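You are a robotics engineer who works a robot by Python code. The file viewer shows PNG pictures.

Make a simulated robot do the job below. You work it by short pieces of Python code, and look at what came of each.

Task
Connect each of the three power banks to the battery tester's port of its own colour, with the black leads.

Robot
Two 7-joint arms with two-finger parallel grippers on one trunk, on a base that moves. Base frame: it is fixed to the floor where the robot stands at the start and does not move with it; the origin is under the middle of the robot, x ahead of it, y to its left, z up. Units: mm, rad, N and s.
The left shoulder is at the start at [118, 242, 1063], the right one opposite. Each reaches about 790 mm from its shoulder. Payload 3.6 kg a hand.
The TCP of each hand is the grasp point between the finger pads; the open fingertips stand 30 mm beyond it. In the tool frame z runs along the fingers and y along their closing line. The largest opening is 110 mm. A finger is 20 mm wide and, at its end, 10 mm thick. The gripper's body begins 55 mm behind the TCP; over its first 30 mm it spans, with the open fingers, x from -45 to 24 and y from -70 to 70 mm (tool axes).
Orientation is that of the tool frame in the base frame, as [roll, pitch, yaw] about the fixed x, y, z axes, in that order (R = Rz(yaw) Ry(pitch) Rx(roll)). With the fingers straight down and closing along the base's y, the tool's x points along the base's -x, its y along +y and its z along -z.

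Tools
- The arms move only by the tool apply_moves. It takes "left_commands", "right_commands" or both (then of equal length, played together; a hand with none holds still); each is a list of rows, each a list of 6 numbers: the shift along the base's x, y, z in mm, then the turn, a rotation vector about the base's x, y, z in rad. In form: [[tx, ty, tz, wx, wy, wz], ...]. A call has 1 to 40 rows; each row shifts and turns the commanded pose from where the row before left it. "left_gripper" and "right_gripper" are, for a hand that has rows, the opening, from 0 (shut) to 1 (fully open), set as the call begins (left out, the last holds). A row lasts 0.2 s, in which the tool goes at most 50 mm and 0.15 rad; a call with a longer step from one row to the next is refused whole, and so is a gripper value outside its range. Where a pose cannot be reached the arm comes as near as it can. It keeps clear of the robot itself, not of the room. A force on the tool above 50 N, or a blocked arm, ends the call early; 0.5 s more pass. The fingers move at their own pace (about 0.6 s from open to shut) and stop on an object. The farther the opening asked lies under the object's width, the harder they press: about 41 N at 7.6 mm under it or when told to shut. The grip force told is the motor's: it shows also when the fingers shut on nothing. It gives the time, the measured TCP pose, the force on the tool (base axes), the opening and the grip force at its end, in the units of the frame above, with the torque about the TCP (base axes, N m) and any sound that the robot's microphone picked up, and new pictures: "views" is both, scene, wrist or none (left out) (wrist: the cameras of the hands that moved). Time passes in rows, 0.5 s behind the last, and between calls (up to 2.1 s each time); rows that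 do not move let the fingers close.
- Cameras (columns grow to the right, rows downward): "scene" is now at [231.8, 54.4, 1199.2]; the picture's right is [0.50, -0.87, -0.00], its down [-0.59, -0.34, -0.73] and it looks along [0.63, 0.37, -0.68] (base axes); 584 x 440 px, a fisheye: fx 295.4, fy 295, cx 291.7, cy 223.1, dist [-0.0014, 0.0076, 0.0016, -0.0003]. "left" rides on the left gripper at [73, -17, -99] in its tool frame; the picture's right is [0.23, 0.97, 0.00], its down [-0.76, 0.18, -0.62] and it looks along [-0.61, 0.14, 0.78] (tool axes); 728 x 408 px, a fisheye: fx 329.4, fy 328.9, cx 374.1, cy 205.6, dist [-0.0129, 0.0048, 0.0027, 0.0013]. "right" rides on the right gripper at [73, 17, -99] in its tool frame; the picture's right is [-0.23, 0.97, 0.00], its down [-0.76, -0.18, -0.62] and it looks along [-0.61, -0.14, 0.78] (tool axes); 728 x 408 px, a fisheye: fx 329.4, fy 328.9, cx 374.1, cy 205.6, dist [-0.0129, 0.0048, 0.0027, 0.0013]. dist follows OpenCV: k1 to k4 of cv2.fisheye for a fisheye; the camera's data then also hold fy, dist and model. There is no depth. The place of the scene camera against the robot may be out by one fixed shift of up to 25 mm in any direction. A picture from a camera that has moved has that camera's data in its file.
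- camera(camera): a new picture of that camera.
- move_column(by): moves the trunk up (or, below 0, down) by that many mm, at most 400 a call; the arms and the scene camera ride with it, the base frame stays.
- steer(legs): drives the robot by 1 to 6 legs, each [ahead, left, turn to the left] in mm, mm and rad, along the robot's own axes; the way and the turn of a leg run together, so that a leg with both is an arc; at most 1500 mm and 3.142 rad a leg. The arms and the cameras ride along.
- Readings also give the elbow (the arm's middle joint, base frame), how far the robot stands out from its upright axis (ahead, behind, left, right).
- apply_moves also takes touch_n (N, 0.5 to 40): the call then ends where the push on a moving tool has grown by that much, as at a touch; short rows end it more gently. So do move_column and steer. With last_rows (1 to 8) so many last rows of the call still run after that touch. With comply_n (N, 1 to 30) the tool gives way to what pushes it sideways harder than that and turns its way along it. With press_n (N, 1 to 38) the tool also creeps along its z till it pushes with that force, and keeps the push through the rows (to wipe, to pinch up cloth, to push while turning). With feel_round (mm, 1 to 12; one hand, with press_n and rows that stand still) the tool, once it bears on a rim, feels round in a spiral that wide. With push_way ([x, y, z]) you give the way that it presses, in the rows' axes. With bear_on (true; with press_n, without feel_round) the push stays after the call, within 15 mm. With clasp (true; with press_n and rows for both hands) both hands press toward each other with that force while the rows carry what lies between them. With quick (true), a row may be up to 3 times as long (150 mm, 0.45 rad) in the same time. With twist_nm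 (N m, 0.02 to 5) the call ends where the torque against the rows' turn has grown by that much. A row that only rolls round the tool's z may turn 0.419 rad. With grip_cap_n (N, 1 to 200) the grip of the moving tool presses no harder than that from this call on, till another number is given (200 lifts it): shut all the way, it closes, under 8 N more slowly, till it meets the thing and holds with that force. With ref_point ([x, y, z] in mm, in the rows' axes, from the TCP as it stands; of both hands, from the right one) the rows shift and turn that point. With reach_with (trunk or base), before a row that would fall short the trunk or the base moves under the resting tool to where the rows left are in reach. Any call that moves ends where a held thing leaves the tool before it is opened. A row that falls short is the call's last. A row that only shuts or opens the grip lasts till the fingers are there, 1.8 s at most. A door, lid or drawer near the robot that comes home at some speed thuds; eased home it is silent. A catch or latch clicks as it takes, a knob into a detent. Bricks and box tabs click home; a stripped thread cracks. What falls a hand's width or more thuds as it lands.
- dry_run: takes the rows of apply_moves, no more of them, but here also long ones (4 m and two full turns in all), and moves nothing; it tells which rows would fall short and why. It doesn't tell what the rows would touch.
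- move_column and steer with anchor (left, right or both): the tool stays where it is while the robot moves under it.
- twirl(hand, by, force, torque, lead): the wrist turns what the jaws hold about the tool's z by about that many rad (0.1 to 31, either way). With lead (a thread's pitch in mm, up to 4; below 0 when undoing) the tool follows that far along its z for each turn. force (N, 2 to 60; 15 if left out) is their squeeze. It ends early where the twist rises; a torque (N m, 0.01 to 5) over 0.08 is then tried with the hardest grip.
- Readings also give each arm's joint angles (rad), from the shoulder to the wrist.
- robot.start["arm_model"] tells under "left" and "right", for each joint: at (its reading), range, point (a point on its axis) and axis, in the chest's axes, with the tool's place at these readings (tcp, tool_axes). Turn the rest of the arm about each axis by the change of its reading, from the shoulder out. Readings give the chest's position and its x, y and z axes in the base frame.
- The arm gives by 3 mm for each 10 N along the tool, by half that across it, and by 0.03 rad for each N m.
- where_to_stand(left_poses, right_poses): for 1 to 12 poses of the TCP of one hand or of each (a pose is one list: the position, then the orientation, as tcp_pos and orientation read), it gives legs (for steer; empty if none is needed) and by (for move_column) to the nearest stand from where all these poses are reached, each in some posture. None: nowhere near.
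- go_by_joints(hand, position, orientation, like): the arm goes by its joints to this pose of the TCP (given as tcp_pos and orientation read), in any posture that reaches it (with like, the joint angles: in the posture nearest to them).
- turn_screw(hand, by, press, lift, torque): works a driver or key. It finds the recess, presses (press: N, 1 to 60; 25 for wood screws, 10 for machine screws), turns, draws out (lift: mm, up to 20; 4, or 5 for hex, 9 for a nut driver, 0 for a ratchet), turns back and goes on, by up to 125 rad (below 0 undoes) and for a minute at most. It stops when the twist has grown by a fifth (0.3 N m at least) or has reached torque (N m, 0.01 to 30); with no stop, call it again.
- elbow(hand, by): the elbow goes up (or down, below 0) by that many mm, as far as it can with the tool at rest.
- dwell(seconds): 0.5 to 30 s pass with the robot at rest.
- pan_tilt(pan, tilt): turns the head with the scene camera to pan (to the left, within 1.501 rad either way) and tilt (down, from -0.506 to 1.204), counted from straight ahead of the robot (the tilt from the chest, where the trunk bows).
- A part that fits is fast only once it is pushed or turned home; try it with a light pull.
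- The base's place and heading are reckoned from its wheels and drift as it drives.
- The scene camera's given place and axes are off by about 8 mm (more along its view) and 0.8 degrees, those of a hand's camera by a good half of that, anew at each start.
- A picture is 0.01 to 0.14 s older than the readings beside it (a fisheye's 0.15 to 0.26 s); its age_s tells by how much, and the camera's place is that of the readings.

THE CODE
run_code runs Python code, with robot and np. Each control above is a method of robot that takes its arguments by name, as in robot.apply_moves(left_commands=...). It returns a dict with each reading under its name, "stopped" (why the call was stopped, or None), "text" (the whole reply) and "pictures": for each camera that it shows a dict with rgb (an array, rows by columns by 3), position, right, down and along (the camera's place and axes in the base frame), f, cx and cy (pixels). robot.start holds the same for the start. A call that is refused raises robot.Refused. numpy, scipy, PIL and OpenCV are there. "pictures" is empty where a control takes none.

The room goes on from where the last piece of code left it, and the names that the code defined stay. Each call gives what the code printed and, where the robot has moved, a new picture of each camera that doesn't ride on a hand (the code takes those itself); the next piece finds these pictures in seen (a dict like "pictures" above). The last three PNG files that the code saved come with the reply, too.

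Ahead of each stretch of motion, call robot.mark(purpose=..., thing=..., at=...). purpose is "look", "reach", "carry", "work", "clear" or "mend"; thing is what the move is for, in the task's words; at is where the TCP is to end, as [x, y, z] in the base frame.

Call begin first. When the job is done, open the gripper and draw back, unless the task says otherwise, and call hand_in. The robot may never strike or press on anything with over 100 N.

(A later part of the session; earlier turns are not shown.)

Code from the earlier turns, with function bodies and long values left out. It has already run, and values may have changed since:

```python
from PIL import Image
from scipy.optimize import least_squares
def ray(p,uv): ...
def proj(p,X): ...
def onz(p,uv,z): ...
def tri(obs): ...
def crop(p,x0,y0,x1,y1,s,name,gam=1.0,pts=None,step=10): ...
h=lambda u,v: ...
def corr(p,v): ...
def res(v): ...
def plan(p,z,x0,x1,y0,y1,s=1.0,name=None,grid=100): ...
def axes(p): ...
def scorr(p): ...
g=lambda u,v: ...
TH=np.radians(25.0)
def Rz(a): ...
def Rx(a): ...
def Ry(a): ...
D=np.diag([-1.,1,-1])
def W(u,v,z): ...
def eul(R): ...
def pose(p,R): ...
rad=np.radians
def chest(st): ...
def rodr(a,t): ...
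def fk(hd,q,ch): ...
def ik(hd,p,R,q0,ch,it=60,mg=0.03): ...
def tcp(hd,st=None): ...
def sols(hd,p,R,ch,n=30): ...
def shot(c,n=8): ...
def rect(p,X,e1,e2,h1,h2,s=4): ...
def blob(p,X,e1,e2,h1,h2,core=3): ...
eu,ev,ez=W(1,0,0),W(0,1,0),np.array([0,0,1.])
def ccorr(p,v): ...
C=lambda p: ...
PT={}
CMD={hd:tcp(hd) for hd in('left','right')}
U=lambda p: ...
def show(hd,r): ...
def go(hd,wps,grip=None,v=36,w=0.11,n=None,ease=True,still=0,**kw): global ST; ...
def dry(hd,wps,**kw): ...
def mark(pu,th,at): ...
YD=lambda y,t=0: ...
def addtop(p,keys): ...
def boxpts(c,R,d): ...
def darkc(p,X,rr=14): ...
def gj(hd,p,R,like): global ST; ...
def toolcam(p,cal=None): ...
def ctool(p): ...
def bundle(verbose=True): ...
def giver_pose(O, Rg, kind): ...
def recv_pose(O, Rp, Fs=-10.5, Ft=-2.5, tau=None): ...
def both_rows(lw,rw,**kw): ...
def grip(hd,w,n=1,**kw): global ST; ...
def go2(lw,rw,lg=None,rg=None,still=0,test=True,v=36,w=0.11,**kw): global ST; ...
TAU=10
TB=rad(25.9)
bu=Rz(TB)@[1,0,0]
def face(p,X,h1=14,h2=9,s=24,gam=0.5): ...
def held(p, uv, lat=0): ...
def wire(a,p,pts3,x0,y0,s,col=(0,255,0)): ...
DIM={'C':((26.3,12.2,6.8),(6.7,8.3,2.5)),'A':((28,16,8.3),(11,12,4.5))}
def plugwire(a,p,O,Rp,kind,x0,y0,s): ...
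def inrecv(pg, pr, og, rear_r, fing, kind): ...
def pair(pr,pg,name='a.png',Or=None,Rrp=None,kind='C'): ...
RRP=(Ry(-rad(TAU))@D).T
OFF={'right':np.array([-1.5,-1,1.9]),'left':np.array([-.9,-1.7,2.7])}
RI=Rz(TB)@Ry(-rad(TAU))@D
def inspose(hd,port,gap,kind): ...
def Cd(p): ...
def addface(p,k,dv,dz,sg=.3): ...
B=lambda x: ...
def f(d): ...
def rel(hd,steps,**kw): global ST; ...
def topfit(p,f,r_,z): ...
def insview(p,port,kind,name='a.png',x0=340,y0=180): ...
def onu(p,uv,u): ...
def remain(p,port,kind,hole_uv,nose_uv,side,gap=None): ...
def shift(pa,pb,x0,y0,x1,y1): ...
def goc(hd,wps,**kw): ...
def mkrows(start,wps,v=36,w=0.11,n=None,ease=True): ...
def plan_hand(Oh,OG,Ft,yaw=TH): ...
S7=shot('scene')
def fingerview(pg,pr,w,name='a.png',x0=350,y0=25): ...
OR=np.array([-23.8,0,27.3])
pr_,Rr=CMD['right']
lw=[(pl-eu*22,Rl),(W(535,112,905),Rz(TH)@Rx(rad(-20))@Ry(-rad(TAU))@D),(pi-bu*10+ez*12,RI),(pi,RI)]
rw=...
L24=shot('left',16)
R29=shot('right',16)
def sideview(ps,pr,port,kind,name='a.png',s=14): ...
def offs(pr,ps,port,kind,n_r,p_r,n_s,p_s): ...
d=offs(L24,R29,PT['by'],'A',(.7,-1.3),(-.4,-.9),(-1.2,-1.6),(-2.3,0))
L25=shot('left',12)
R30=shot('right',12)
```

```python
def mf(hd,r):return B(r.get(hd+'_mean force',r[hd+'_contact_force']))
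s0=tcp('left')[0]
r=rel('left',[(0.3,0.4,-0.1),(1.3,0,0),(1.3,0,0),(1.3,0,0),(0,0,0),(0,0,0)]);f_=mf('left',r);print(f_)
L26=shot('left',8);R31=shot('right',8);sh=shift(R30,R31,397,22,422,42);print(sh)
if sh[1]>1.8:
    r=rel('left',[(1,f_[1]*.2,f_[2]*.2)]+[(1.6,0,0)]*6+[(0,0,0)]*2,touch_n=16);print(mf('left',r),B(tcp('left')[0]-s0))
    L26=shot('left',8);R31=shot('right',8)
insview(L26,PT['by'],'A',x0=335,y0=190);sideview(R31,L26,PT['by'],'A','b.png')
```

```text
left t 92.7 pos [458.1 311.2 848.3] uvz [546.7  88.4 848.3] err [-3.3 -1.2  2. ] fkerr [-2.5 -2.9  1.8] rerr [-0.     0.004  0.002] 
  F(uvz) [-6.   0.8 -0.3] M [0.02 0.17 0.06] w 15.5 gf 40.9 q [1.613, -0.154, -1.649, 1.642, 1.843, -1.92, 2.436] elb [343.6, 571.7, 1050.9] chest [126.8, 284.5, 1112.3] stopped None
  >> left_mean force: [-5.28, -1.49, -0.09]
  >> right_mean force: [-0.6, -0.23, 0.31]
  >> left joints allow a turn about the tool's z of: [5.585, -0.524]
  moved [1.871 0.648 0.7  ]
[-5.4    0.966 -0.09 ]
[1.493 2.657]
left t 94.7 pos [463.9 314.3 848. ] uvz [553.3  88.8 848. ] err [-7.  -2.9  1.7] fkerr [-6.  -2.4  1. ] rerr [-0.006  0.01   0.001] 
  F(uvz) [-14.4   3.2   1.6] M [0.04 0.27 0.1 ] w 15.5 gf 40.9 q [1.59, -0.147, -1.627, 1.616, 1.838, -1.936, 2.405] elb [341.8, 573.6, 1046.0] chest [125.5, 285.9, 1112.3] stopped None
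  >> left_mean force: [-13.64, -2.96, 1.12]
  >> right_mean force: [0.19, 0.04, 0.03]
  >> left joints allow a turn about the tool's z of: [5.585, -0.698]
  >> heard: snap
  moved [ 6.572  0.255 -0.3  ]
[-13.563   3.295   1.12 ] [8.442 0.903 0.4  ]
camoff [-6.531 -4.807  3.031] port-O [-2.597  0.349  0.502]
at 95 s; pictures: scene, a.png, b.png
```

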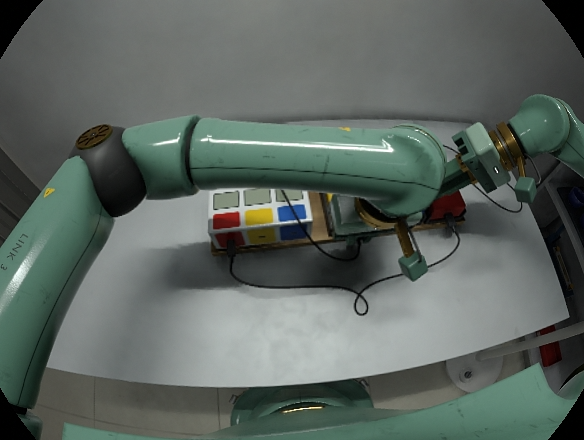

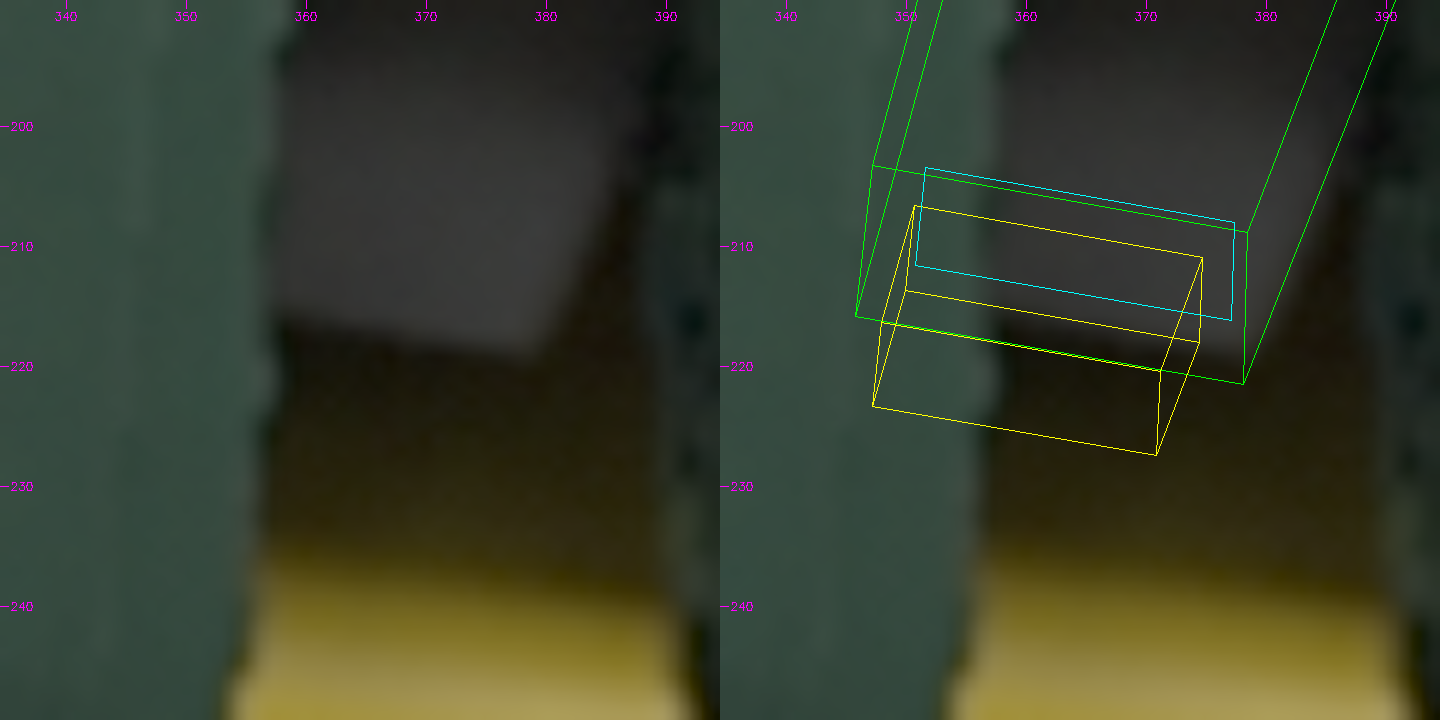

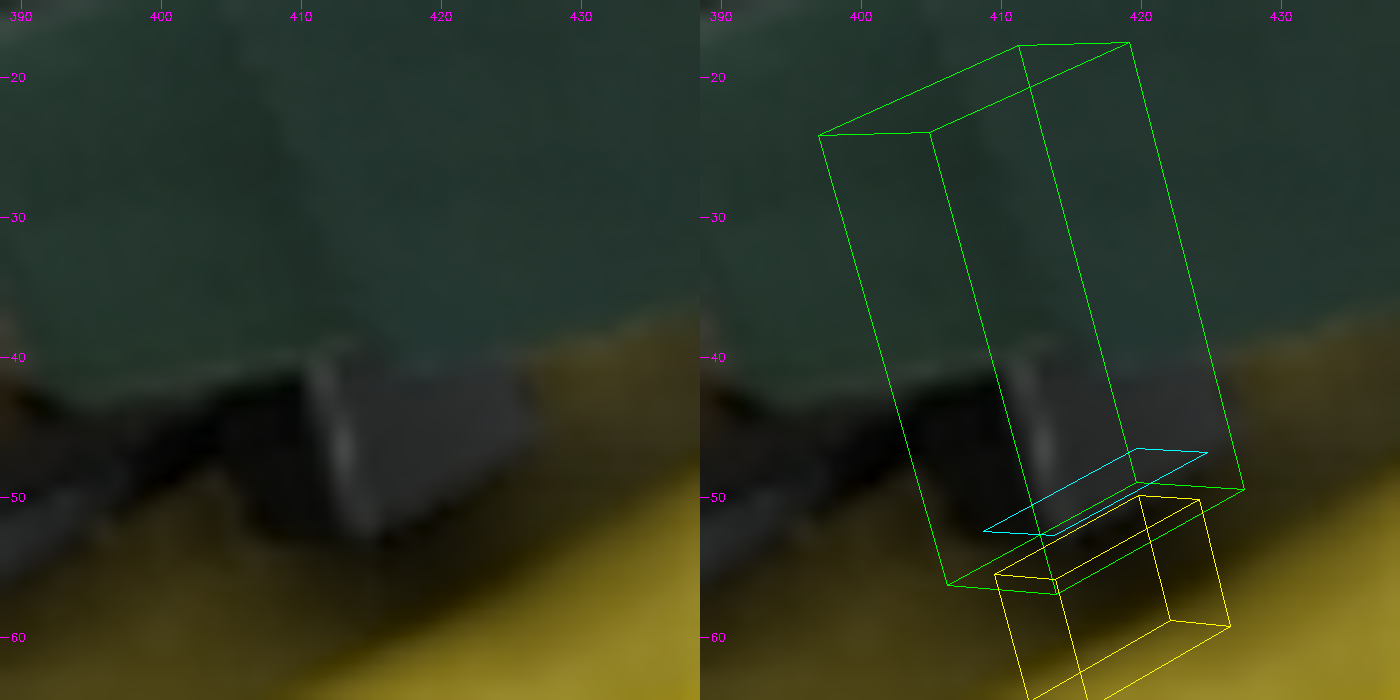

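```python
def pull(hd,r,want=3.3,k=2.05,play=0.5):
    f_=mf(hd,r);back=(-f_[0]+want)/k+play
    r=rel(hd,[(-back*.4,0,0),(-back*.3,0,0),(-back*.2,0,0),(-back*.1,0,0),(0,0,0),(0,0,0),(0,0,0)]);print('pull force',mf(hd,r));return r
mark('work','big plug in the yellow power bank, light pull',tcp('left')[0]-bu)
r=pull('left',r)
L27=shot('left',8);R32=shot('right',8);insview(L27,PT['by'],'A',x0=335,y0=190);sideview(R32,L27,PT['by'],'A','b.png')
```

```text
left t 96.2 pos [464.9 313.4 847.4] uvz [553.8  87.6 847.4] err [1.9 0.1 1.1] fkerr [0.8 0.4 0.8] rerr [ 0.001 -0.007  0.001] 
  F(uvz) [ 3.6 -0.   1.2] M [ 0.02 -0.08  0.01] w 15.5 gf 41.0 q [1.595, -0.148, -1.637, 1.639, 1.824, -1.937, 2.431] elb [342.6, 569.5, 1045.4] chest [128.2, 286.3, 1112.5] stopped None
  >> left_mean force: [2.76, 0.72, 1.48]
  >> right_mean force: [0.15, -0.1, -0.19]
  >> left joints allow a turn about the tool's z of: [5.585, -0.698]
  moved [ 0.506 -1.246 -0.6  ]
pull force [ 2.797 -0.558  1.48 ]
camoff [ 0.433 -1.8    2.077] port-O [-1.847  0.627  0.965]
at 96 s; pictures: scene, a.png, b.png
```

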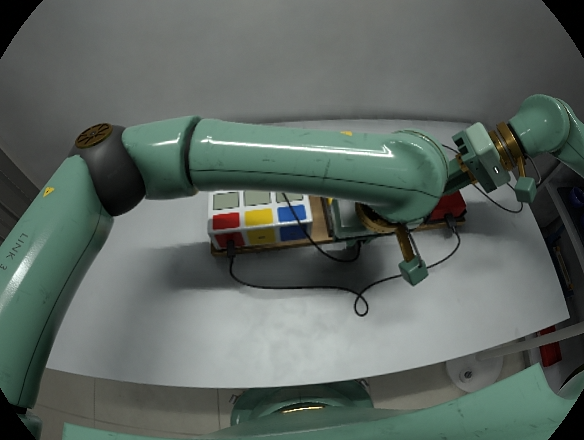

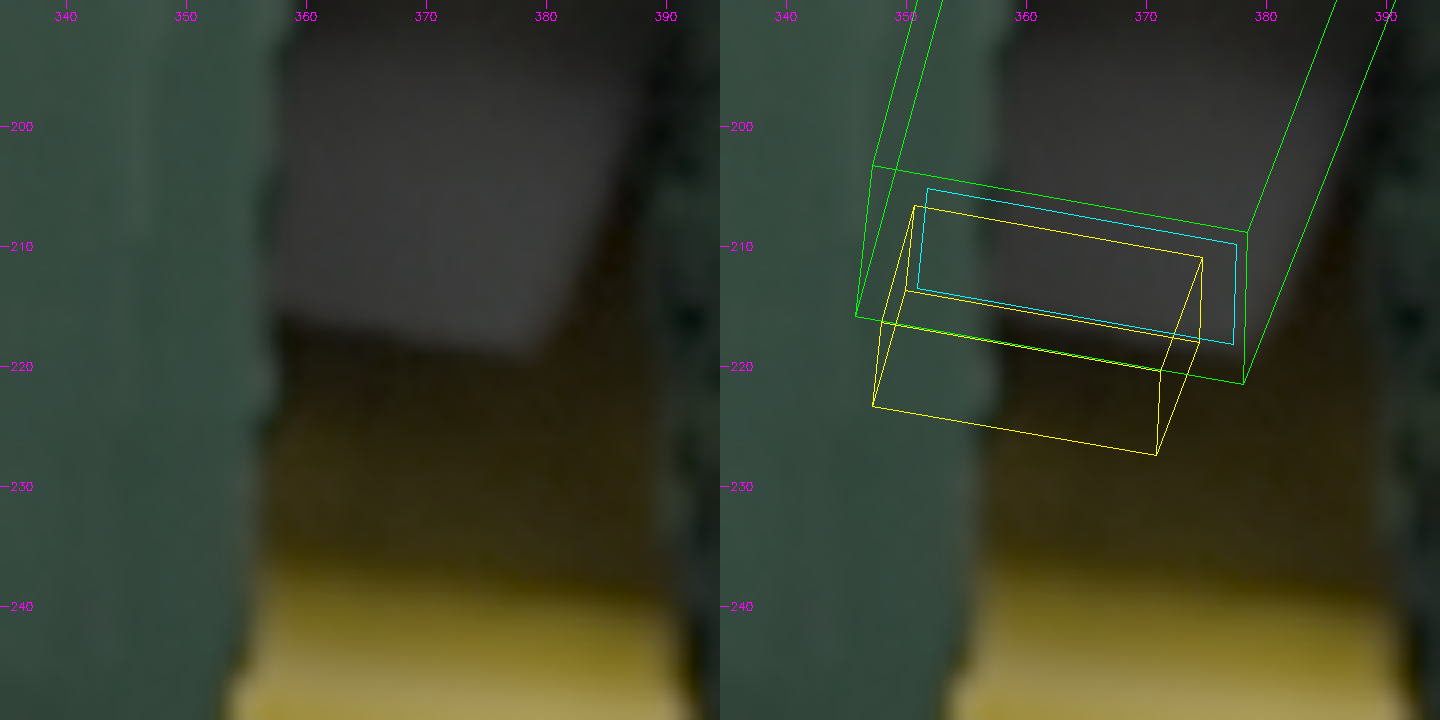

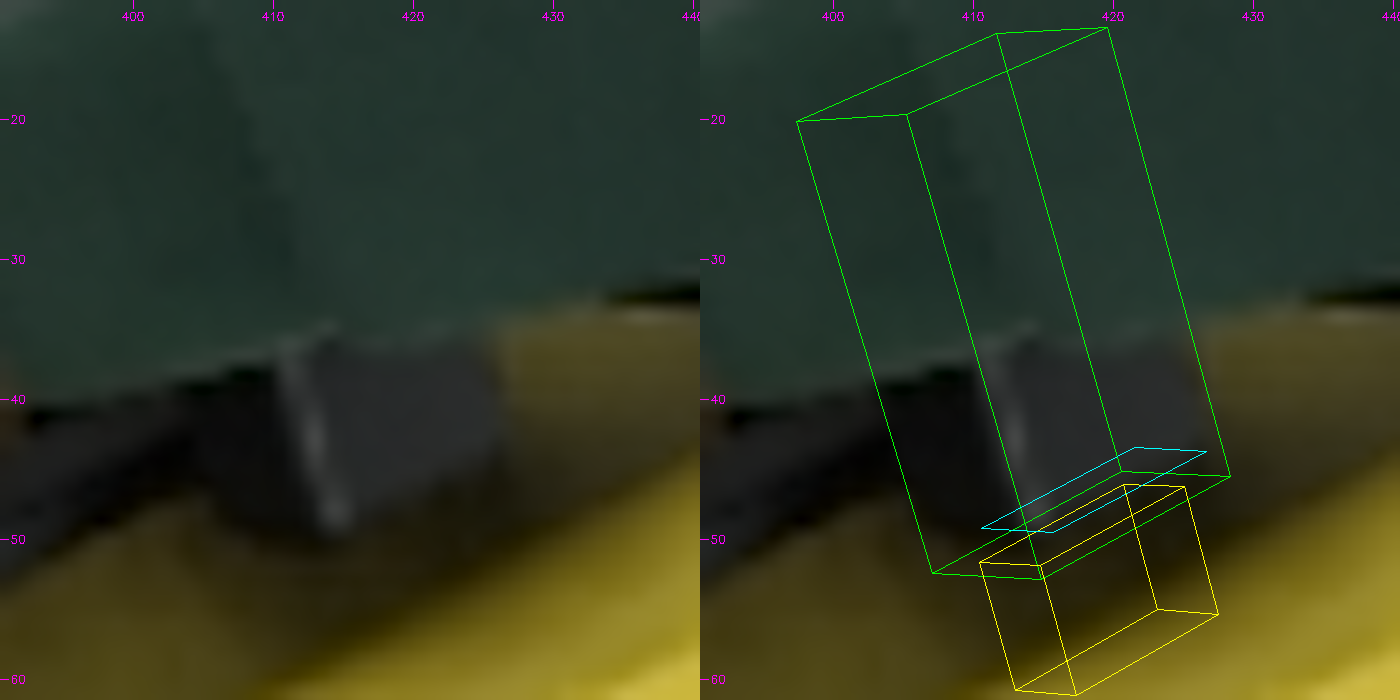

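```python
mark('clear','big plug in the yellow power bank',W(585,270,990))
grip('left',30)
c2=onz(C(S7),(385.3,162),785);print(c2,U(c2))
pl,Rl=CMD['left'];pr_,Rr=CMD['right']
pp=W(752,25,890)
mark('reach','small plug of the middle black lead',pp)
go2([(pl+ez*70,Rl),(W(555,170,975),Rz(TH)@Rx(rad(-20))@Ry(-rad(TAU))@D),(W(585,290,995),Rz(TH)@Rx(rad(-45))@Ry(-rad(TAU))@D)],[(W(690,-10,930),Rz(rad(-35))@Rx(rad(12))@D),(pp,YD(-72))],rg=40,v=30,w=.115)
R33=shot('right');S9=shot('scene');crop(R33,280,60,480,240,6,'a.png',0.6);crop(R33,0,0,728,408,2,'b.png',0.7,step=50);crop(S9,160,100,480,340,4.4,'c.png',0.8,step=50)
```

```text
left t 96.8 pos [461.9 311.7 846.2] uvz [550.4  87.3 846.2] err [-1.1 -1.6 -0.1] fkerr [-0.1  0.1  0.5] rerr [ 0.001 -0.007  0.001] 
  F(uvz) [-0.8 -0.5 -0.1] M [-0.01  0.02  0.01] w 29.5 gf 0.1 q [1.595, -0.148, -1.639, 1.642, 1.822, -1.936, 2.435] elb [342.9, 576.4, 1047.7] chest [127.9, 286.2, 1112.5] stopped None
  >> left_mean force: [1.4, 0.11, 0.52]
  >> right_mean force: [0.3, -0.12, -0.38]
  >> left joints allow a turn about the tool's z of: [5.585, -0.698]
[682.703 289.431 785.   ] [741.058 -26.209 785.   ]
left t 100.7 pos [406.7 509.2 995.5] uvz [583.8 289.6 995.5] err [-0.9 -0.9  0.5] fkerr [-1.   0.1  0.8] rerr [-0.001 -0.007  0.001] 
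  F(uvz) [-0.   0.2  0.3] M [-0.04  0.01 -0.02] w 29.5 gf 0.0 q [1.208, 0.819, -0.812, 2.302, 1.909, -1.478, 1.798] elb [127.7, 789.0, 997.3] chest [127.7, 286.2, 1111.7] stopped None
  >> left joints allow a turn about the tool's z of: [5.411, -1.222]
  >> right joints allow a turn about the tool's z of: [4.538, -1.92]
right t 100.7 pos [672.5 342.2 888.4] uvz [754.1  25.9 888.4] err [ 1.5  1.7 -1.6] fkerr [ 1.4  1.3 -1.7] rerr [-0.003  0.002 -0.001] 
  F(uvz) [ 0.6 -0.9 -0.4] M [-0.03  0.01  0.02] w 39.7 gf 0.0 q [1.604, 0.529, -1.354, 1.374, -2.44, 2.039, -1.3] elb [558.1, 78.5, 1058.9] chest [127.7, 286.2, 1111.7] stopped None
  >> left joints allow a turn about the tool's z of: [5.411, -1.222]
  >> right joints allow a turn about the tool's z of: [4.538, -1.92]
at 101 s; pictures: scene, a.png, b.png, c.png
```

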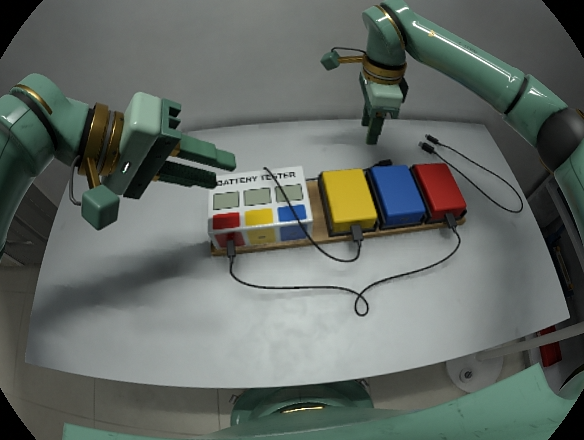

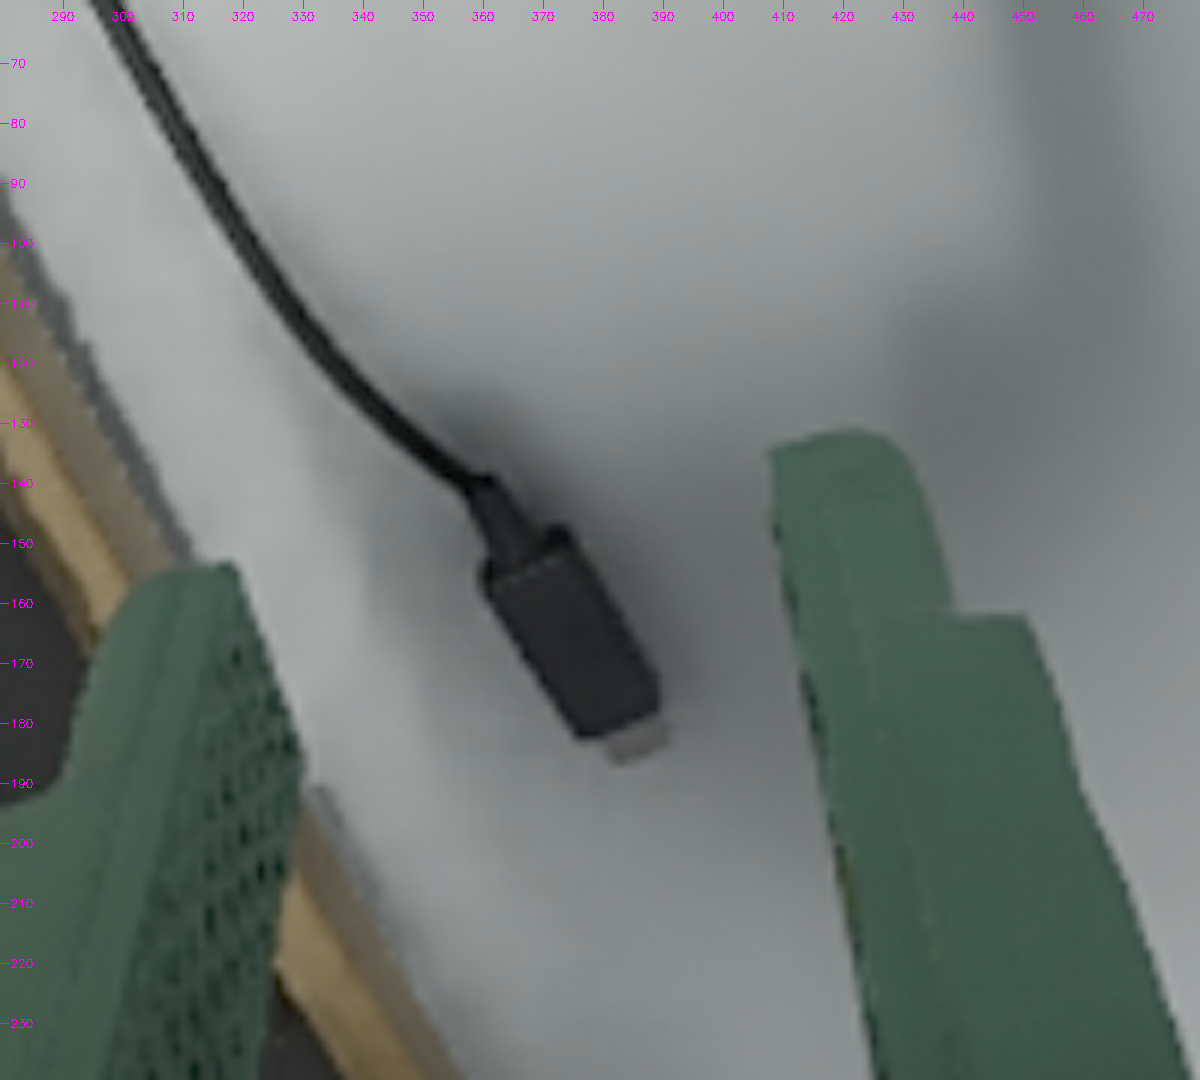

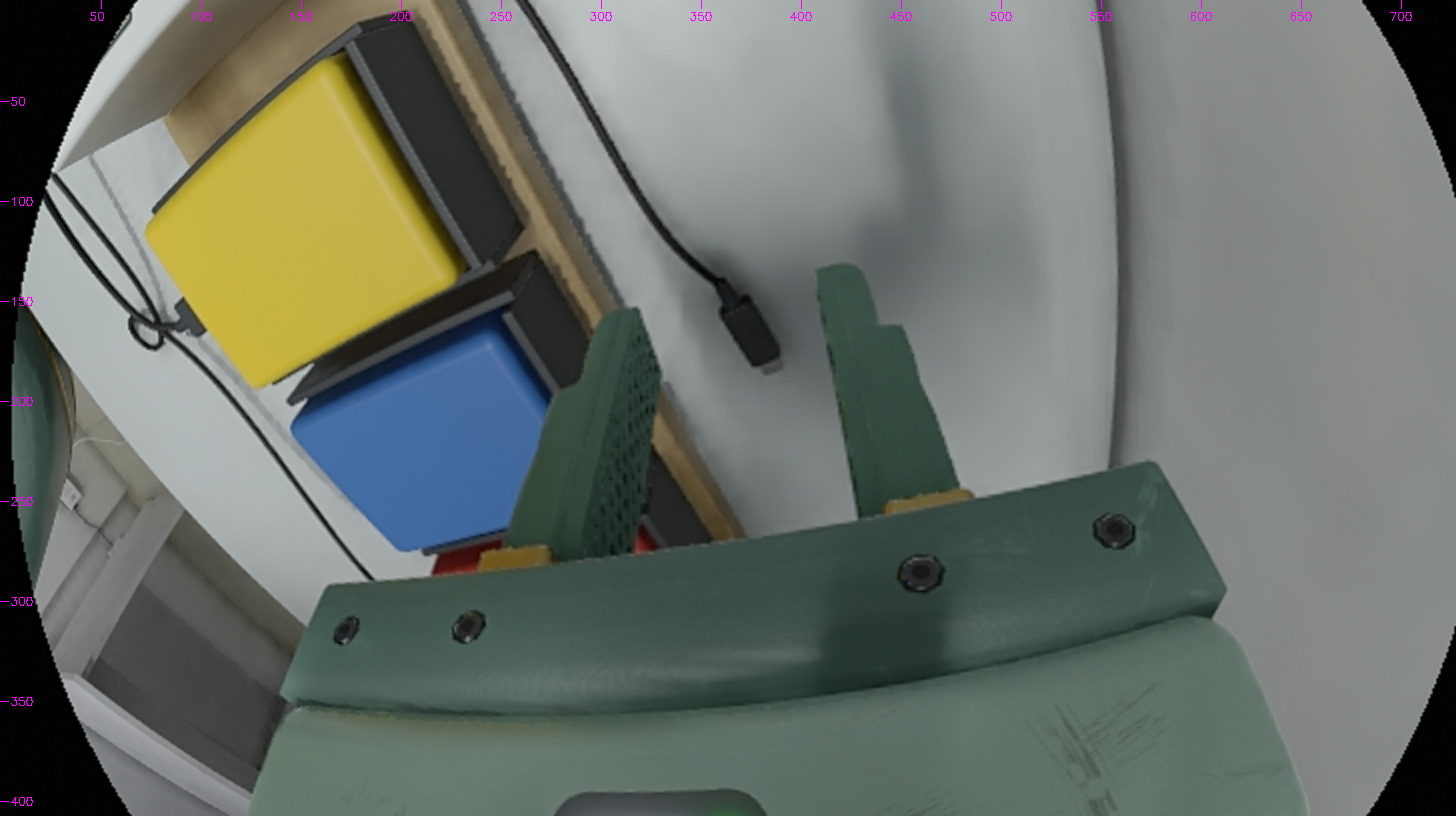

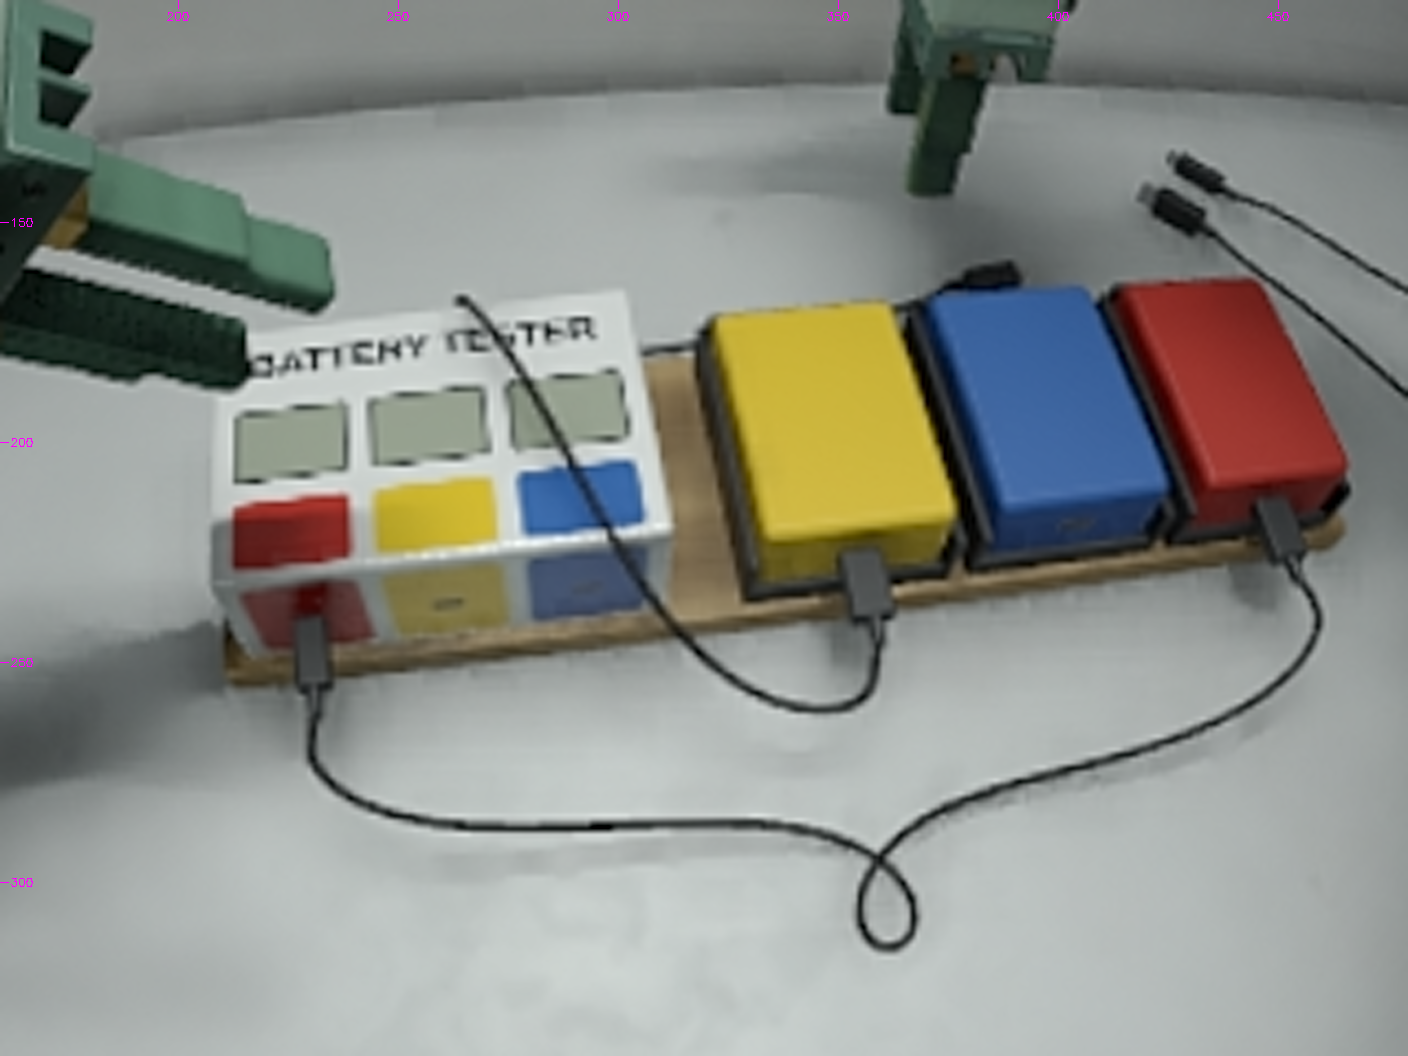

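```python
F,yw=topfit(R33,(382.5,180.5),(366.8,154),787.8)
fw=Rz(rad(yw))@[1,0,0];OFF['right']=np.array([0.9,2.2,-1.0])
p=F-fw*15-OFF['right'];p[2]=812.6;print(U(p))
mark('reach','small plug of the middle black lead',p)
goc('right',[(p+ez*30-fw*4,YD(yw)),(p,YD(yw))],grip=26,v=16)
R34=shot('right');crop(R34,310,90,430,230,6,'a.png',0.55);print(ctool(R34)[0]-CMD['right'][0])
```

```text
front [687.593 281.637 787.8  ] len 25.82845051344318 yaw -58.42447544178967 camoff [ 1.231  1.158 -0.472]
[738.733 -22.052 812.6  ]
right t 102.7 pos [678.6 294.8 812.7] uvz [739.6 -19.6 812.7] err [-0.2  2.6  0.1] fkerr [ 0.6  2.2 -1.1] rerr [-0.006 -0.001 -0.007] 
  F(uvz) [-0.5 -0.3  0. ] M [-0.01  0.    0.03] w 25.7 gf 0.1 q [1.466, 0.642, -1.389, 1.412, -2.407, 1.836, -1.496] elb [548.4, 34.9, 1026.1] chest [127.7, 286.2, 1111.7] stopped None
  >> right joints allow a turn about the tool's z of: [4.712, -1.571]
[-0.227  0.806  0.665]
at 103 s; pictures: scene, a.png
```

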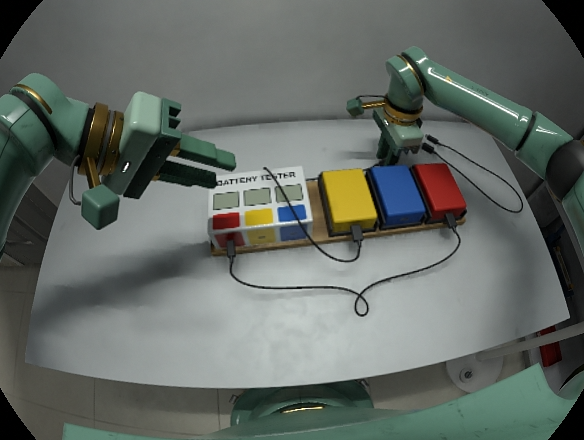

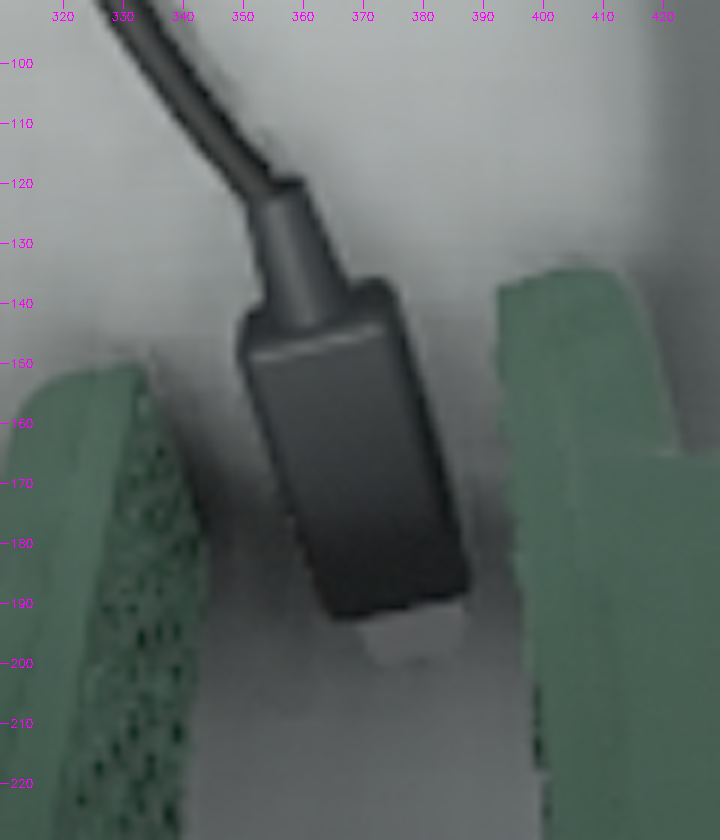

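```python
tc,Rt=ctool(R34)
Xs=[Rt.T@(onz(C(R34),uv,787.8)-tc) for uv in[(376,191.3),(362.2,144.8)]];print(Xs)
r=rel('right',[(0,0,-1.3)])
r=grip('right',0);assert 10.3<r['right_width']<13
R35=shot('right')
pr_,Rr=CMD['right']
wp=[(pr_+ez*90+ev*15,Rr),(W(650,70,1035),Rz(rad(-15))@Rx(rad(15))@D),(W(525,135,1060),Rz(TH)@Rx(rad(25))@Ry(rad(12))@D)]
mark('carry','small plug of the middle black lead',wp[-1][0])
goc('right',wp,v=30)
R36=shot('right');S10=shot('scene');L28=shot('left')
Image.fromarray(np.hstack([crop(R35,330,100,410,215,8,None,0.55),crop(R36,330,100,410,215,8,None,0.55)])).save('a.png');crop(S10,0,0,584,440,2.4,'b.png',0.8,step=50);crop(L28,0,0,728,408,2,'c.png',0.7,step=50)
```

```text
[array([-15.29 ,   0.841,  25.545]), array([10.984,  0.513, 25.404])]
right t 103.2 pos [679.7 294.5 810.9] uvz [740.5 -20.3 810.9] err [ 0.9  2.3 -0.4] fkerr [ 0.6  2.3 -0.9] rerr [-0.006 -0.001 -0.007] 
  F(uvz) [-0.4 -0.3  0.3] M [-0.    0.01  0.  ] w 25.7 gf 0.1 q [1.464, 0.641, -1.389, 1.41, -2.407, 1.833, -1.494] elb [550.1, 39.8, 1025.2] chest [127.6, 286.2, 1111.7] stopped None
  >> right joints allow a turn about the tool's z of: [4.712, -1.571]
  moved [ 0.858 -0.75  -1.8  ]
right t 103.8 pos [679.2 294.5 811.3] uvz [740.  -20.1 811.3] err [ 0.4  2.3 -0. ] fkerr [0.4 2.7 0.3] rerr [-0.006 -0.001 -0.007] 
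  F(uvz) [-0.9 -0.3  0.5] M [-0.    0.02 -0.01] w 11.6 gf 40.8 q [1.466, 0.642, -1.389, 1.414, -2.407, 1.834, -1.492] elb [551.1, 36.7, 1030.2] chest [127.7, 286.2, 1111.7] stopped None
  >> left_mean force: [0.21, 0.24, 0.04]
  >> right_mean force: [0.15, 0.02, 0.13]
  >> right joints allow a turn about the tool's z of: [4.712, -1.571]
right t 108.2 pos [ 420.2  344.1 1058.7] uvz [ 526.3  134.3 1058.7] err [ 1.4 -0.1 -1.3] fkerr [-0.2 -0.3 -1.4] rerr [ 0.001 -0.001 -0.004] 
  F(uvz) [ 0.1  0.4 -0.6] M [ 0.02 -0.04  0.01] w 11.6 gf 40.6 q [1.703, 0.642, -1.037, 2.135, -1.766, 1.929, -2.227] elb [555.7, 40.7, 1097.6] chest [127.4, 286.0, 1112.2] stopped None
  >> right joints allow a turn about the tool's z of: [5.585, -0.698]
at 110 s; pictures: scene, a.png, b.png, c.png
```

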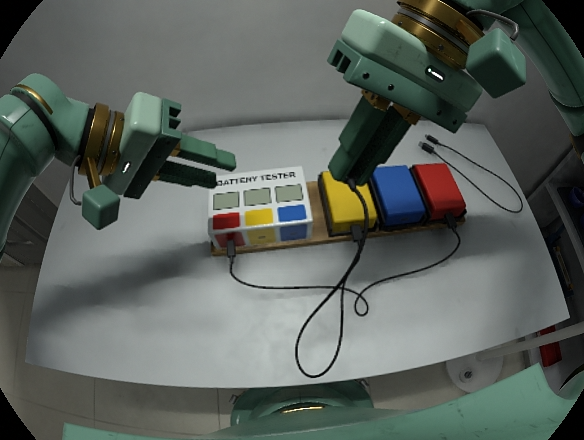

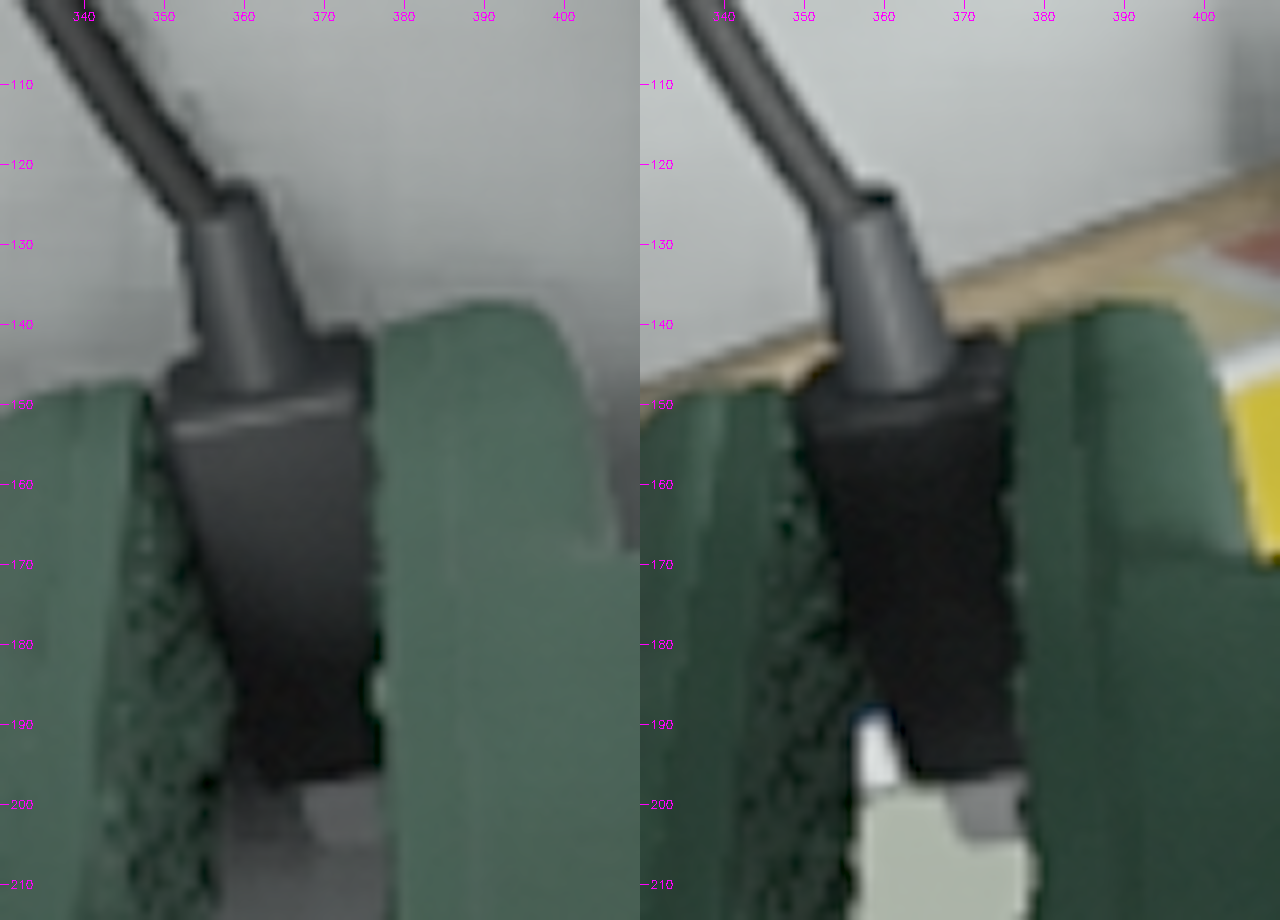

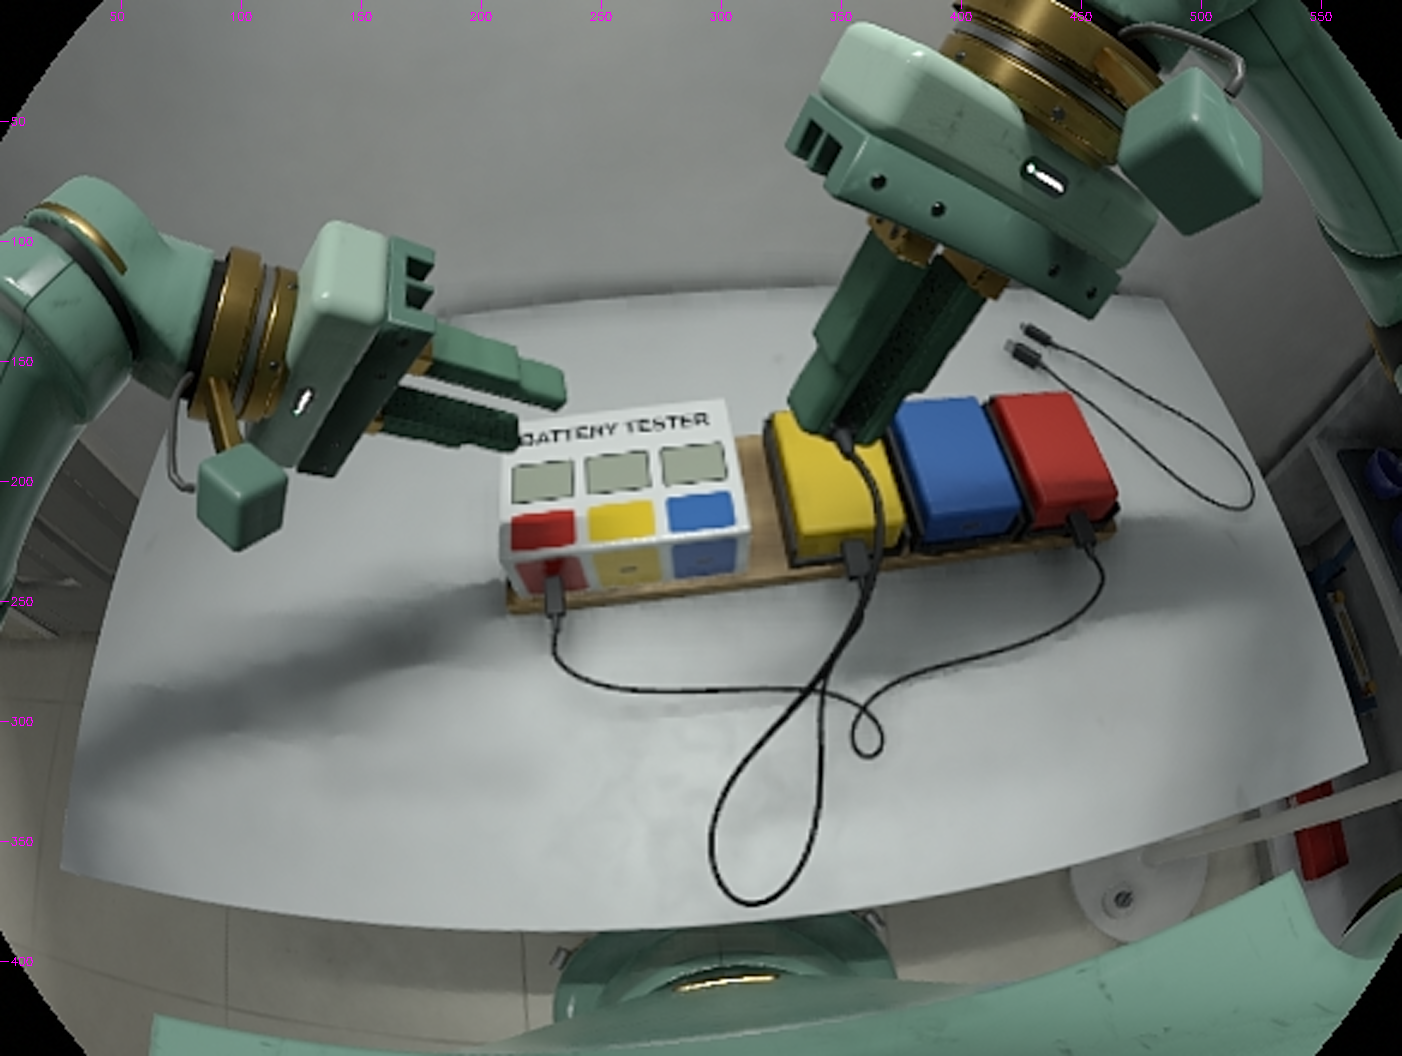

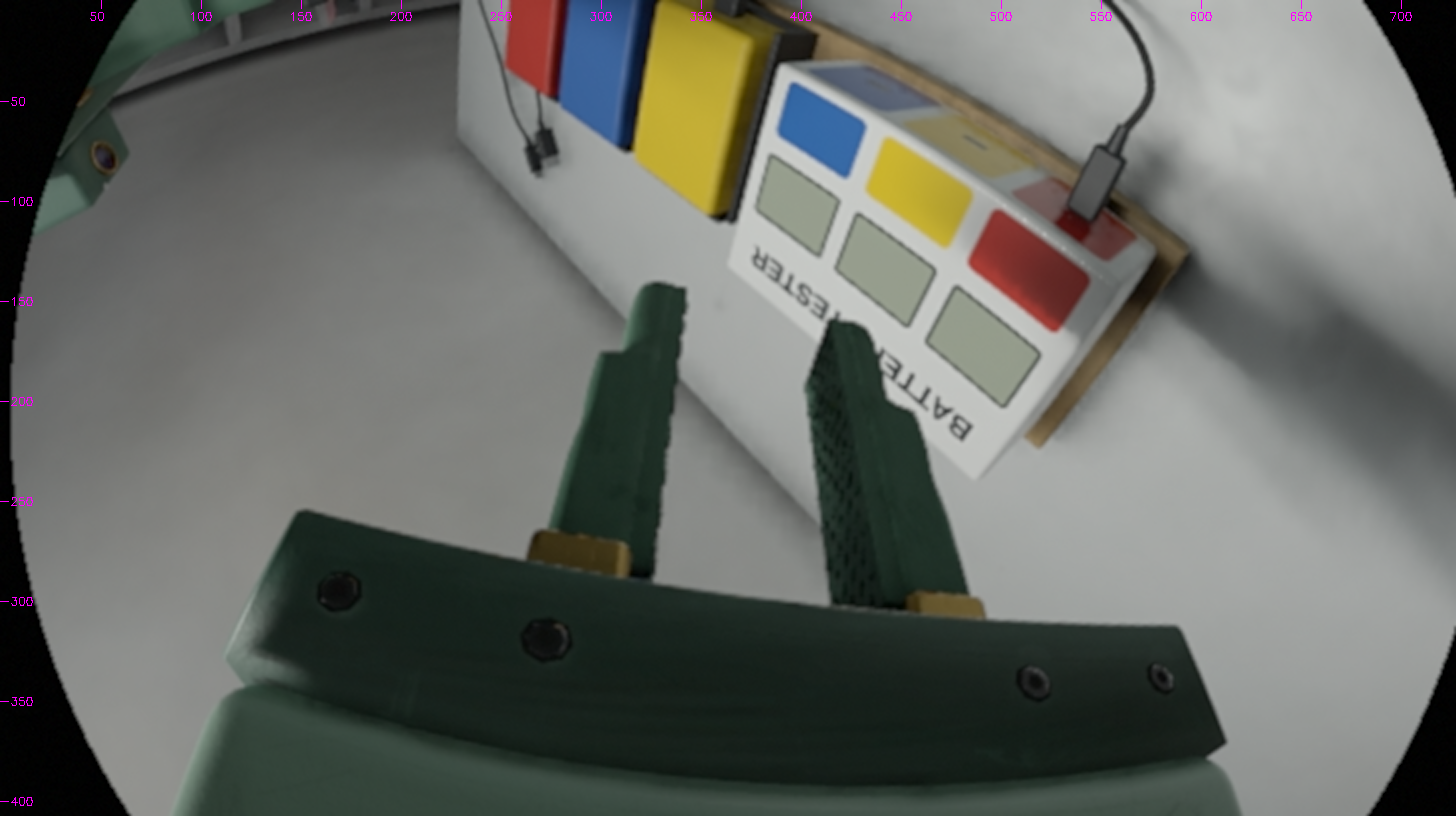

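```python
def settau(t):
    global TAU,RI,RRP
    TAU=t;RI=Rz(TB)@Ry(-rad(t))@D;RRP=(Ry(-rad(t))@D).T
settau(0);DIM['C']=((26.2,11.8,6.8),(6.5,8.3,2.5))
x=onz(toolcam(R36),(374.5,196.3),23.9);print(x);OR=np.array([x[0],0,27.3])
OFF['right']=np.array([0.3,0,0]);print(ctool(R36)[0]-CMD['right'][0])
pi=inspose('right',PT['py'],6,'C');print(U(pi))
mark('carry','small plug of the middle black lead to the yellow tester port',pi)
go2([(W(583,380,975),CMD['left'][1]),(W(580,390,890),Rz(TH)@Rx(rad(-50))@D)],[(W(522,205,935),Rz(TH)@Rx(rad(8))@Ry(rad(3))@D),(pi-bu*10+ez*14,RI),(pi,RI)],v=24,still=1)
R37=shot('right',16);L29=shot('left',16)
insview(R37,PT['py'],'C',x0=345,y0=175);sideview(L29,R37,PT['py'],'C','b.png');crop(R37,200,130,560,290,4,'c.png',0.7,step=20,pts=[proj(C(R37),PT[k]) for k in('pb','py','pr')])
```

```text
[-16.867  -0.277  23.9  ]
[-0.892 -1.112 -0.277]
[544.102 236.861 856.362]
left t 112.8 pos [358.7 596.4 890.6] uvz [577.1 388.9 890.6] err [-2.1 -2.2  0.6] fkerr [-1.  -1.1  0.7] rerr [-0.004 -0.003  0.003] 
  F(uvz) [-0.  -0.3 -0.4] M [-0.01  0.    0.  ] w 29.5 gf 0.1 q [0.745, 1.07, -0.644, 2.096, 2.199, -1.335, 1.044] elb [16.8, 796.0, 977.6] chest [127.0, 286.3, 1113.5] stopped None
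  >> left joints allow a turn about the tool's z of: [4.887, -2.094]
  >> right joints allow a turn about the tool's z of: [5.411, -1.222]
right t 112.8 pos [394.7 444.3 856. ] uvz [545.5 235.9 856. ] err [ 1.7 -0.3 -0.4] fkerr [1.2 0.6 0.4] rerr [ 0.003 -0.002 -0.002] 
  F(uvz) [0.  0.1 0.5] M [-0.04 -0.01  0.  ] w 11.7 gf 40.7 q [1.648, 0.154, -1.634, 1.883, -2.327, 1.857, -1.997] elb [535.8, 191.2, 1063.7] chest [127.0, 286.3, 1113.5] stopped None
  >> left joints allow a turn about the tool's z of: [4.887, -2.094]
  >> right joints allow a turn about the tool's z of: [5.411, -1.222]
camoff [ 0.539  1.116 -0.49 ] port-O [11.734 -0.838  0.451]
at 113 s; pictures: scene, a.png, b.png, c.png
```

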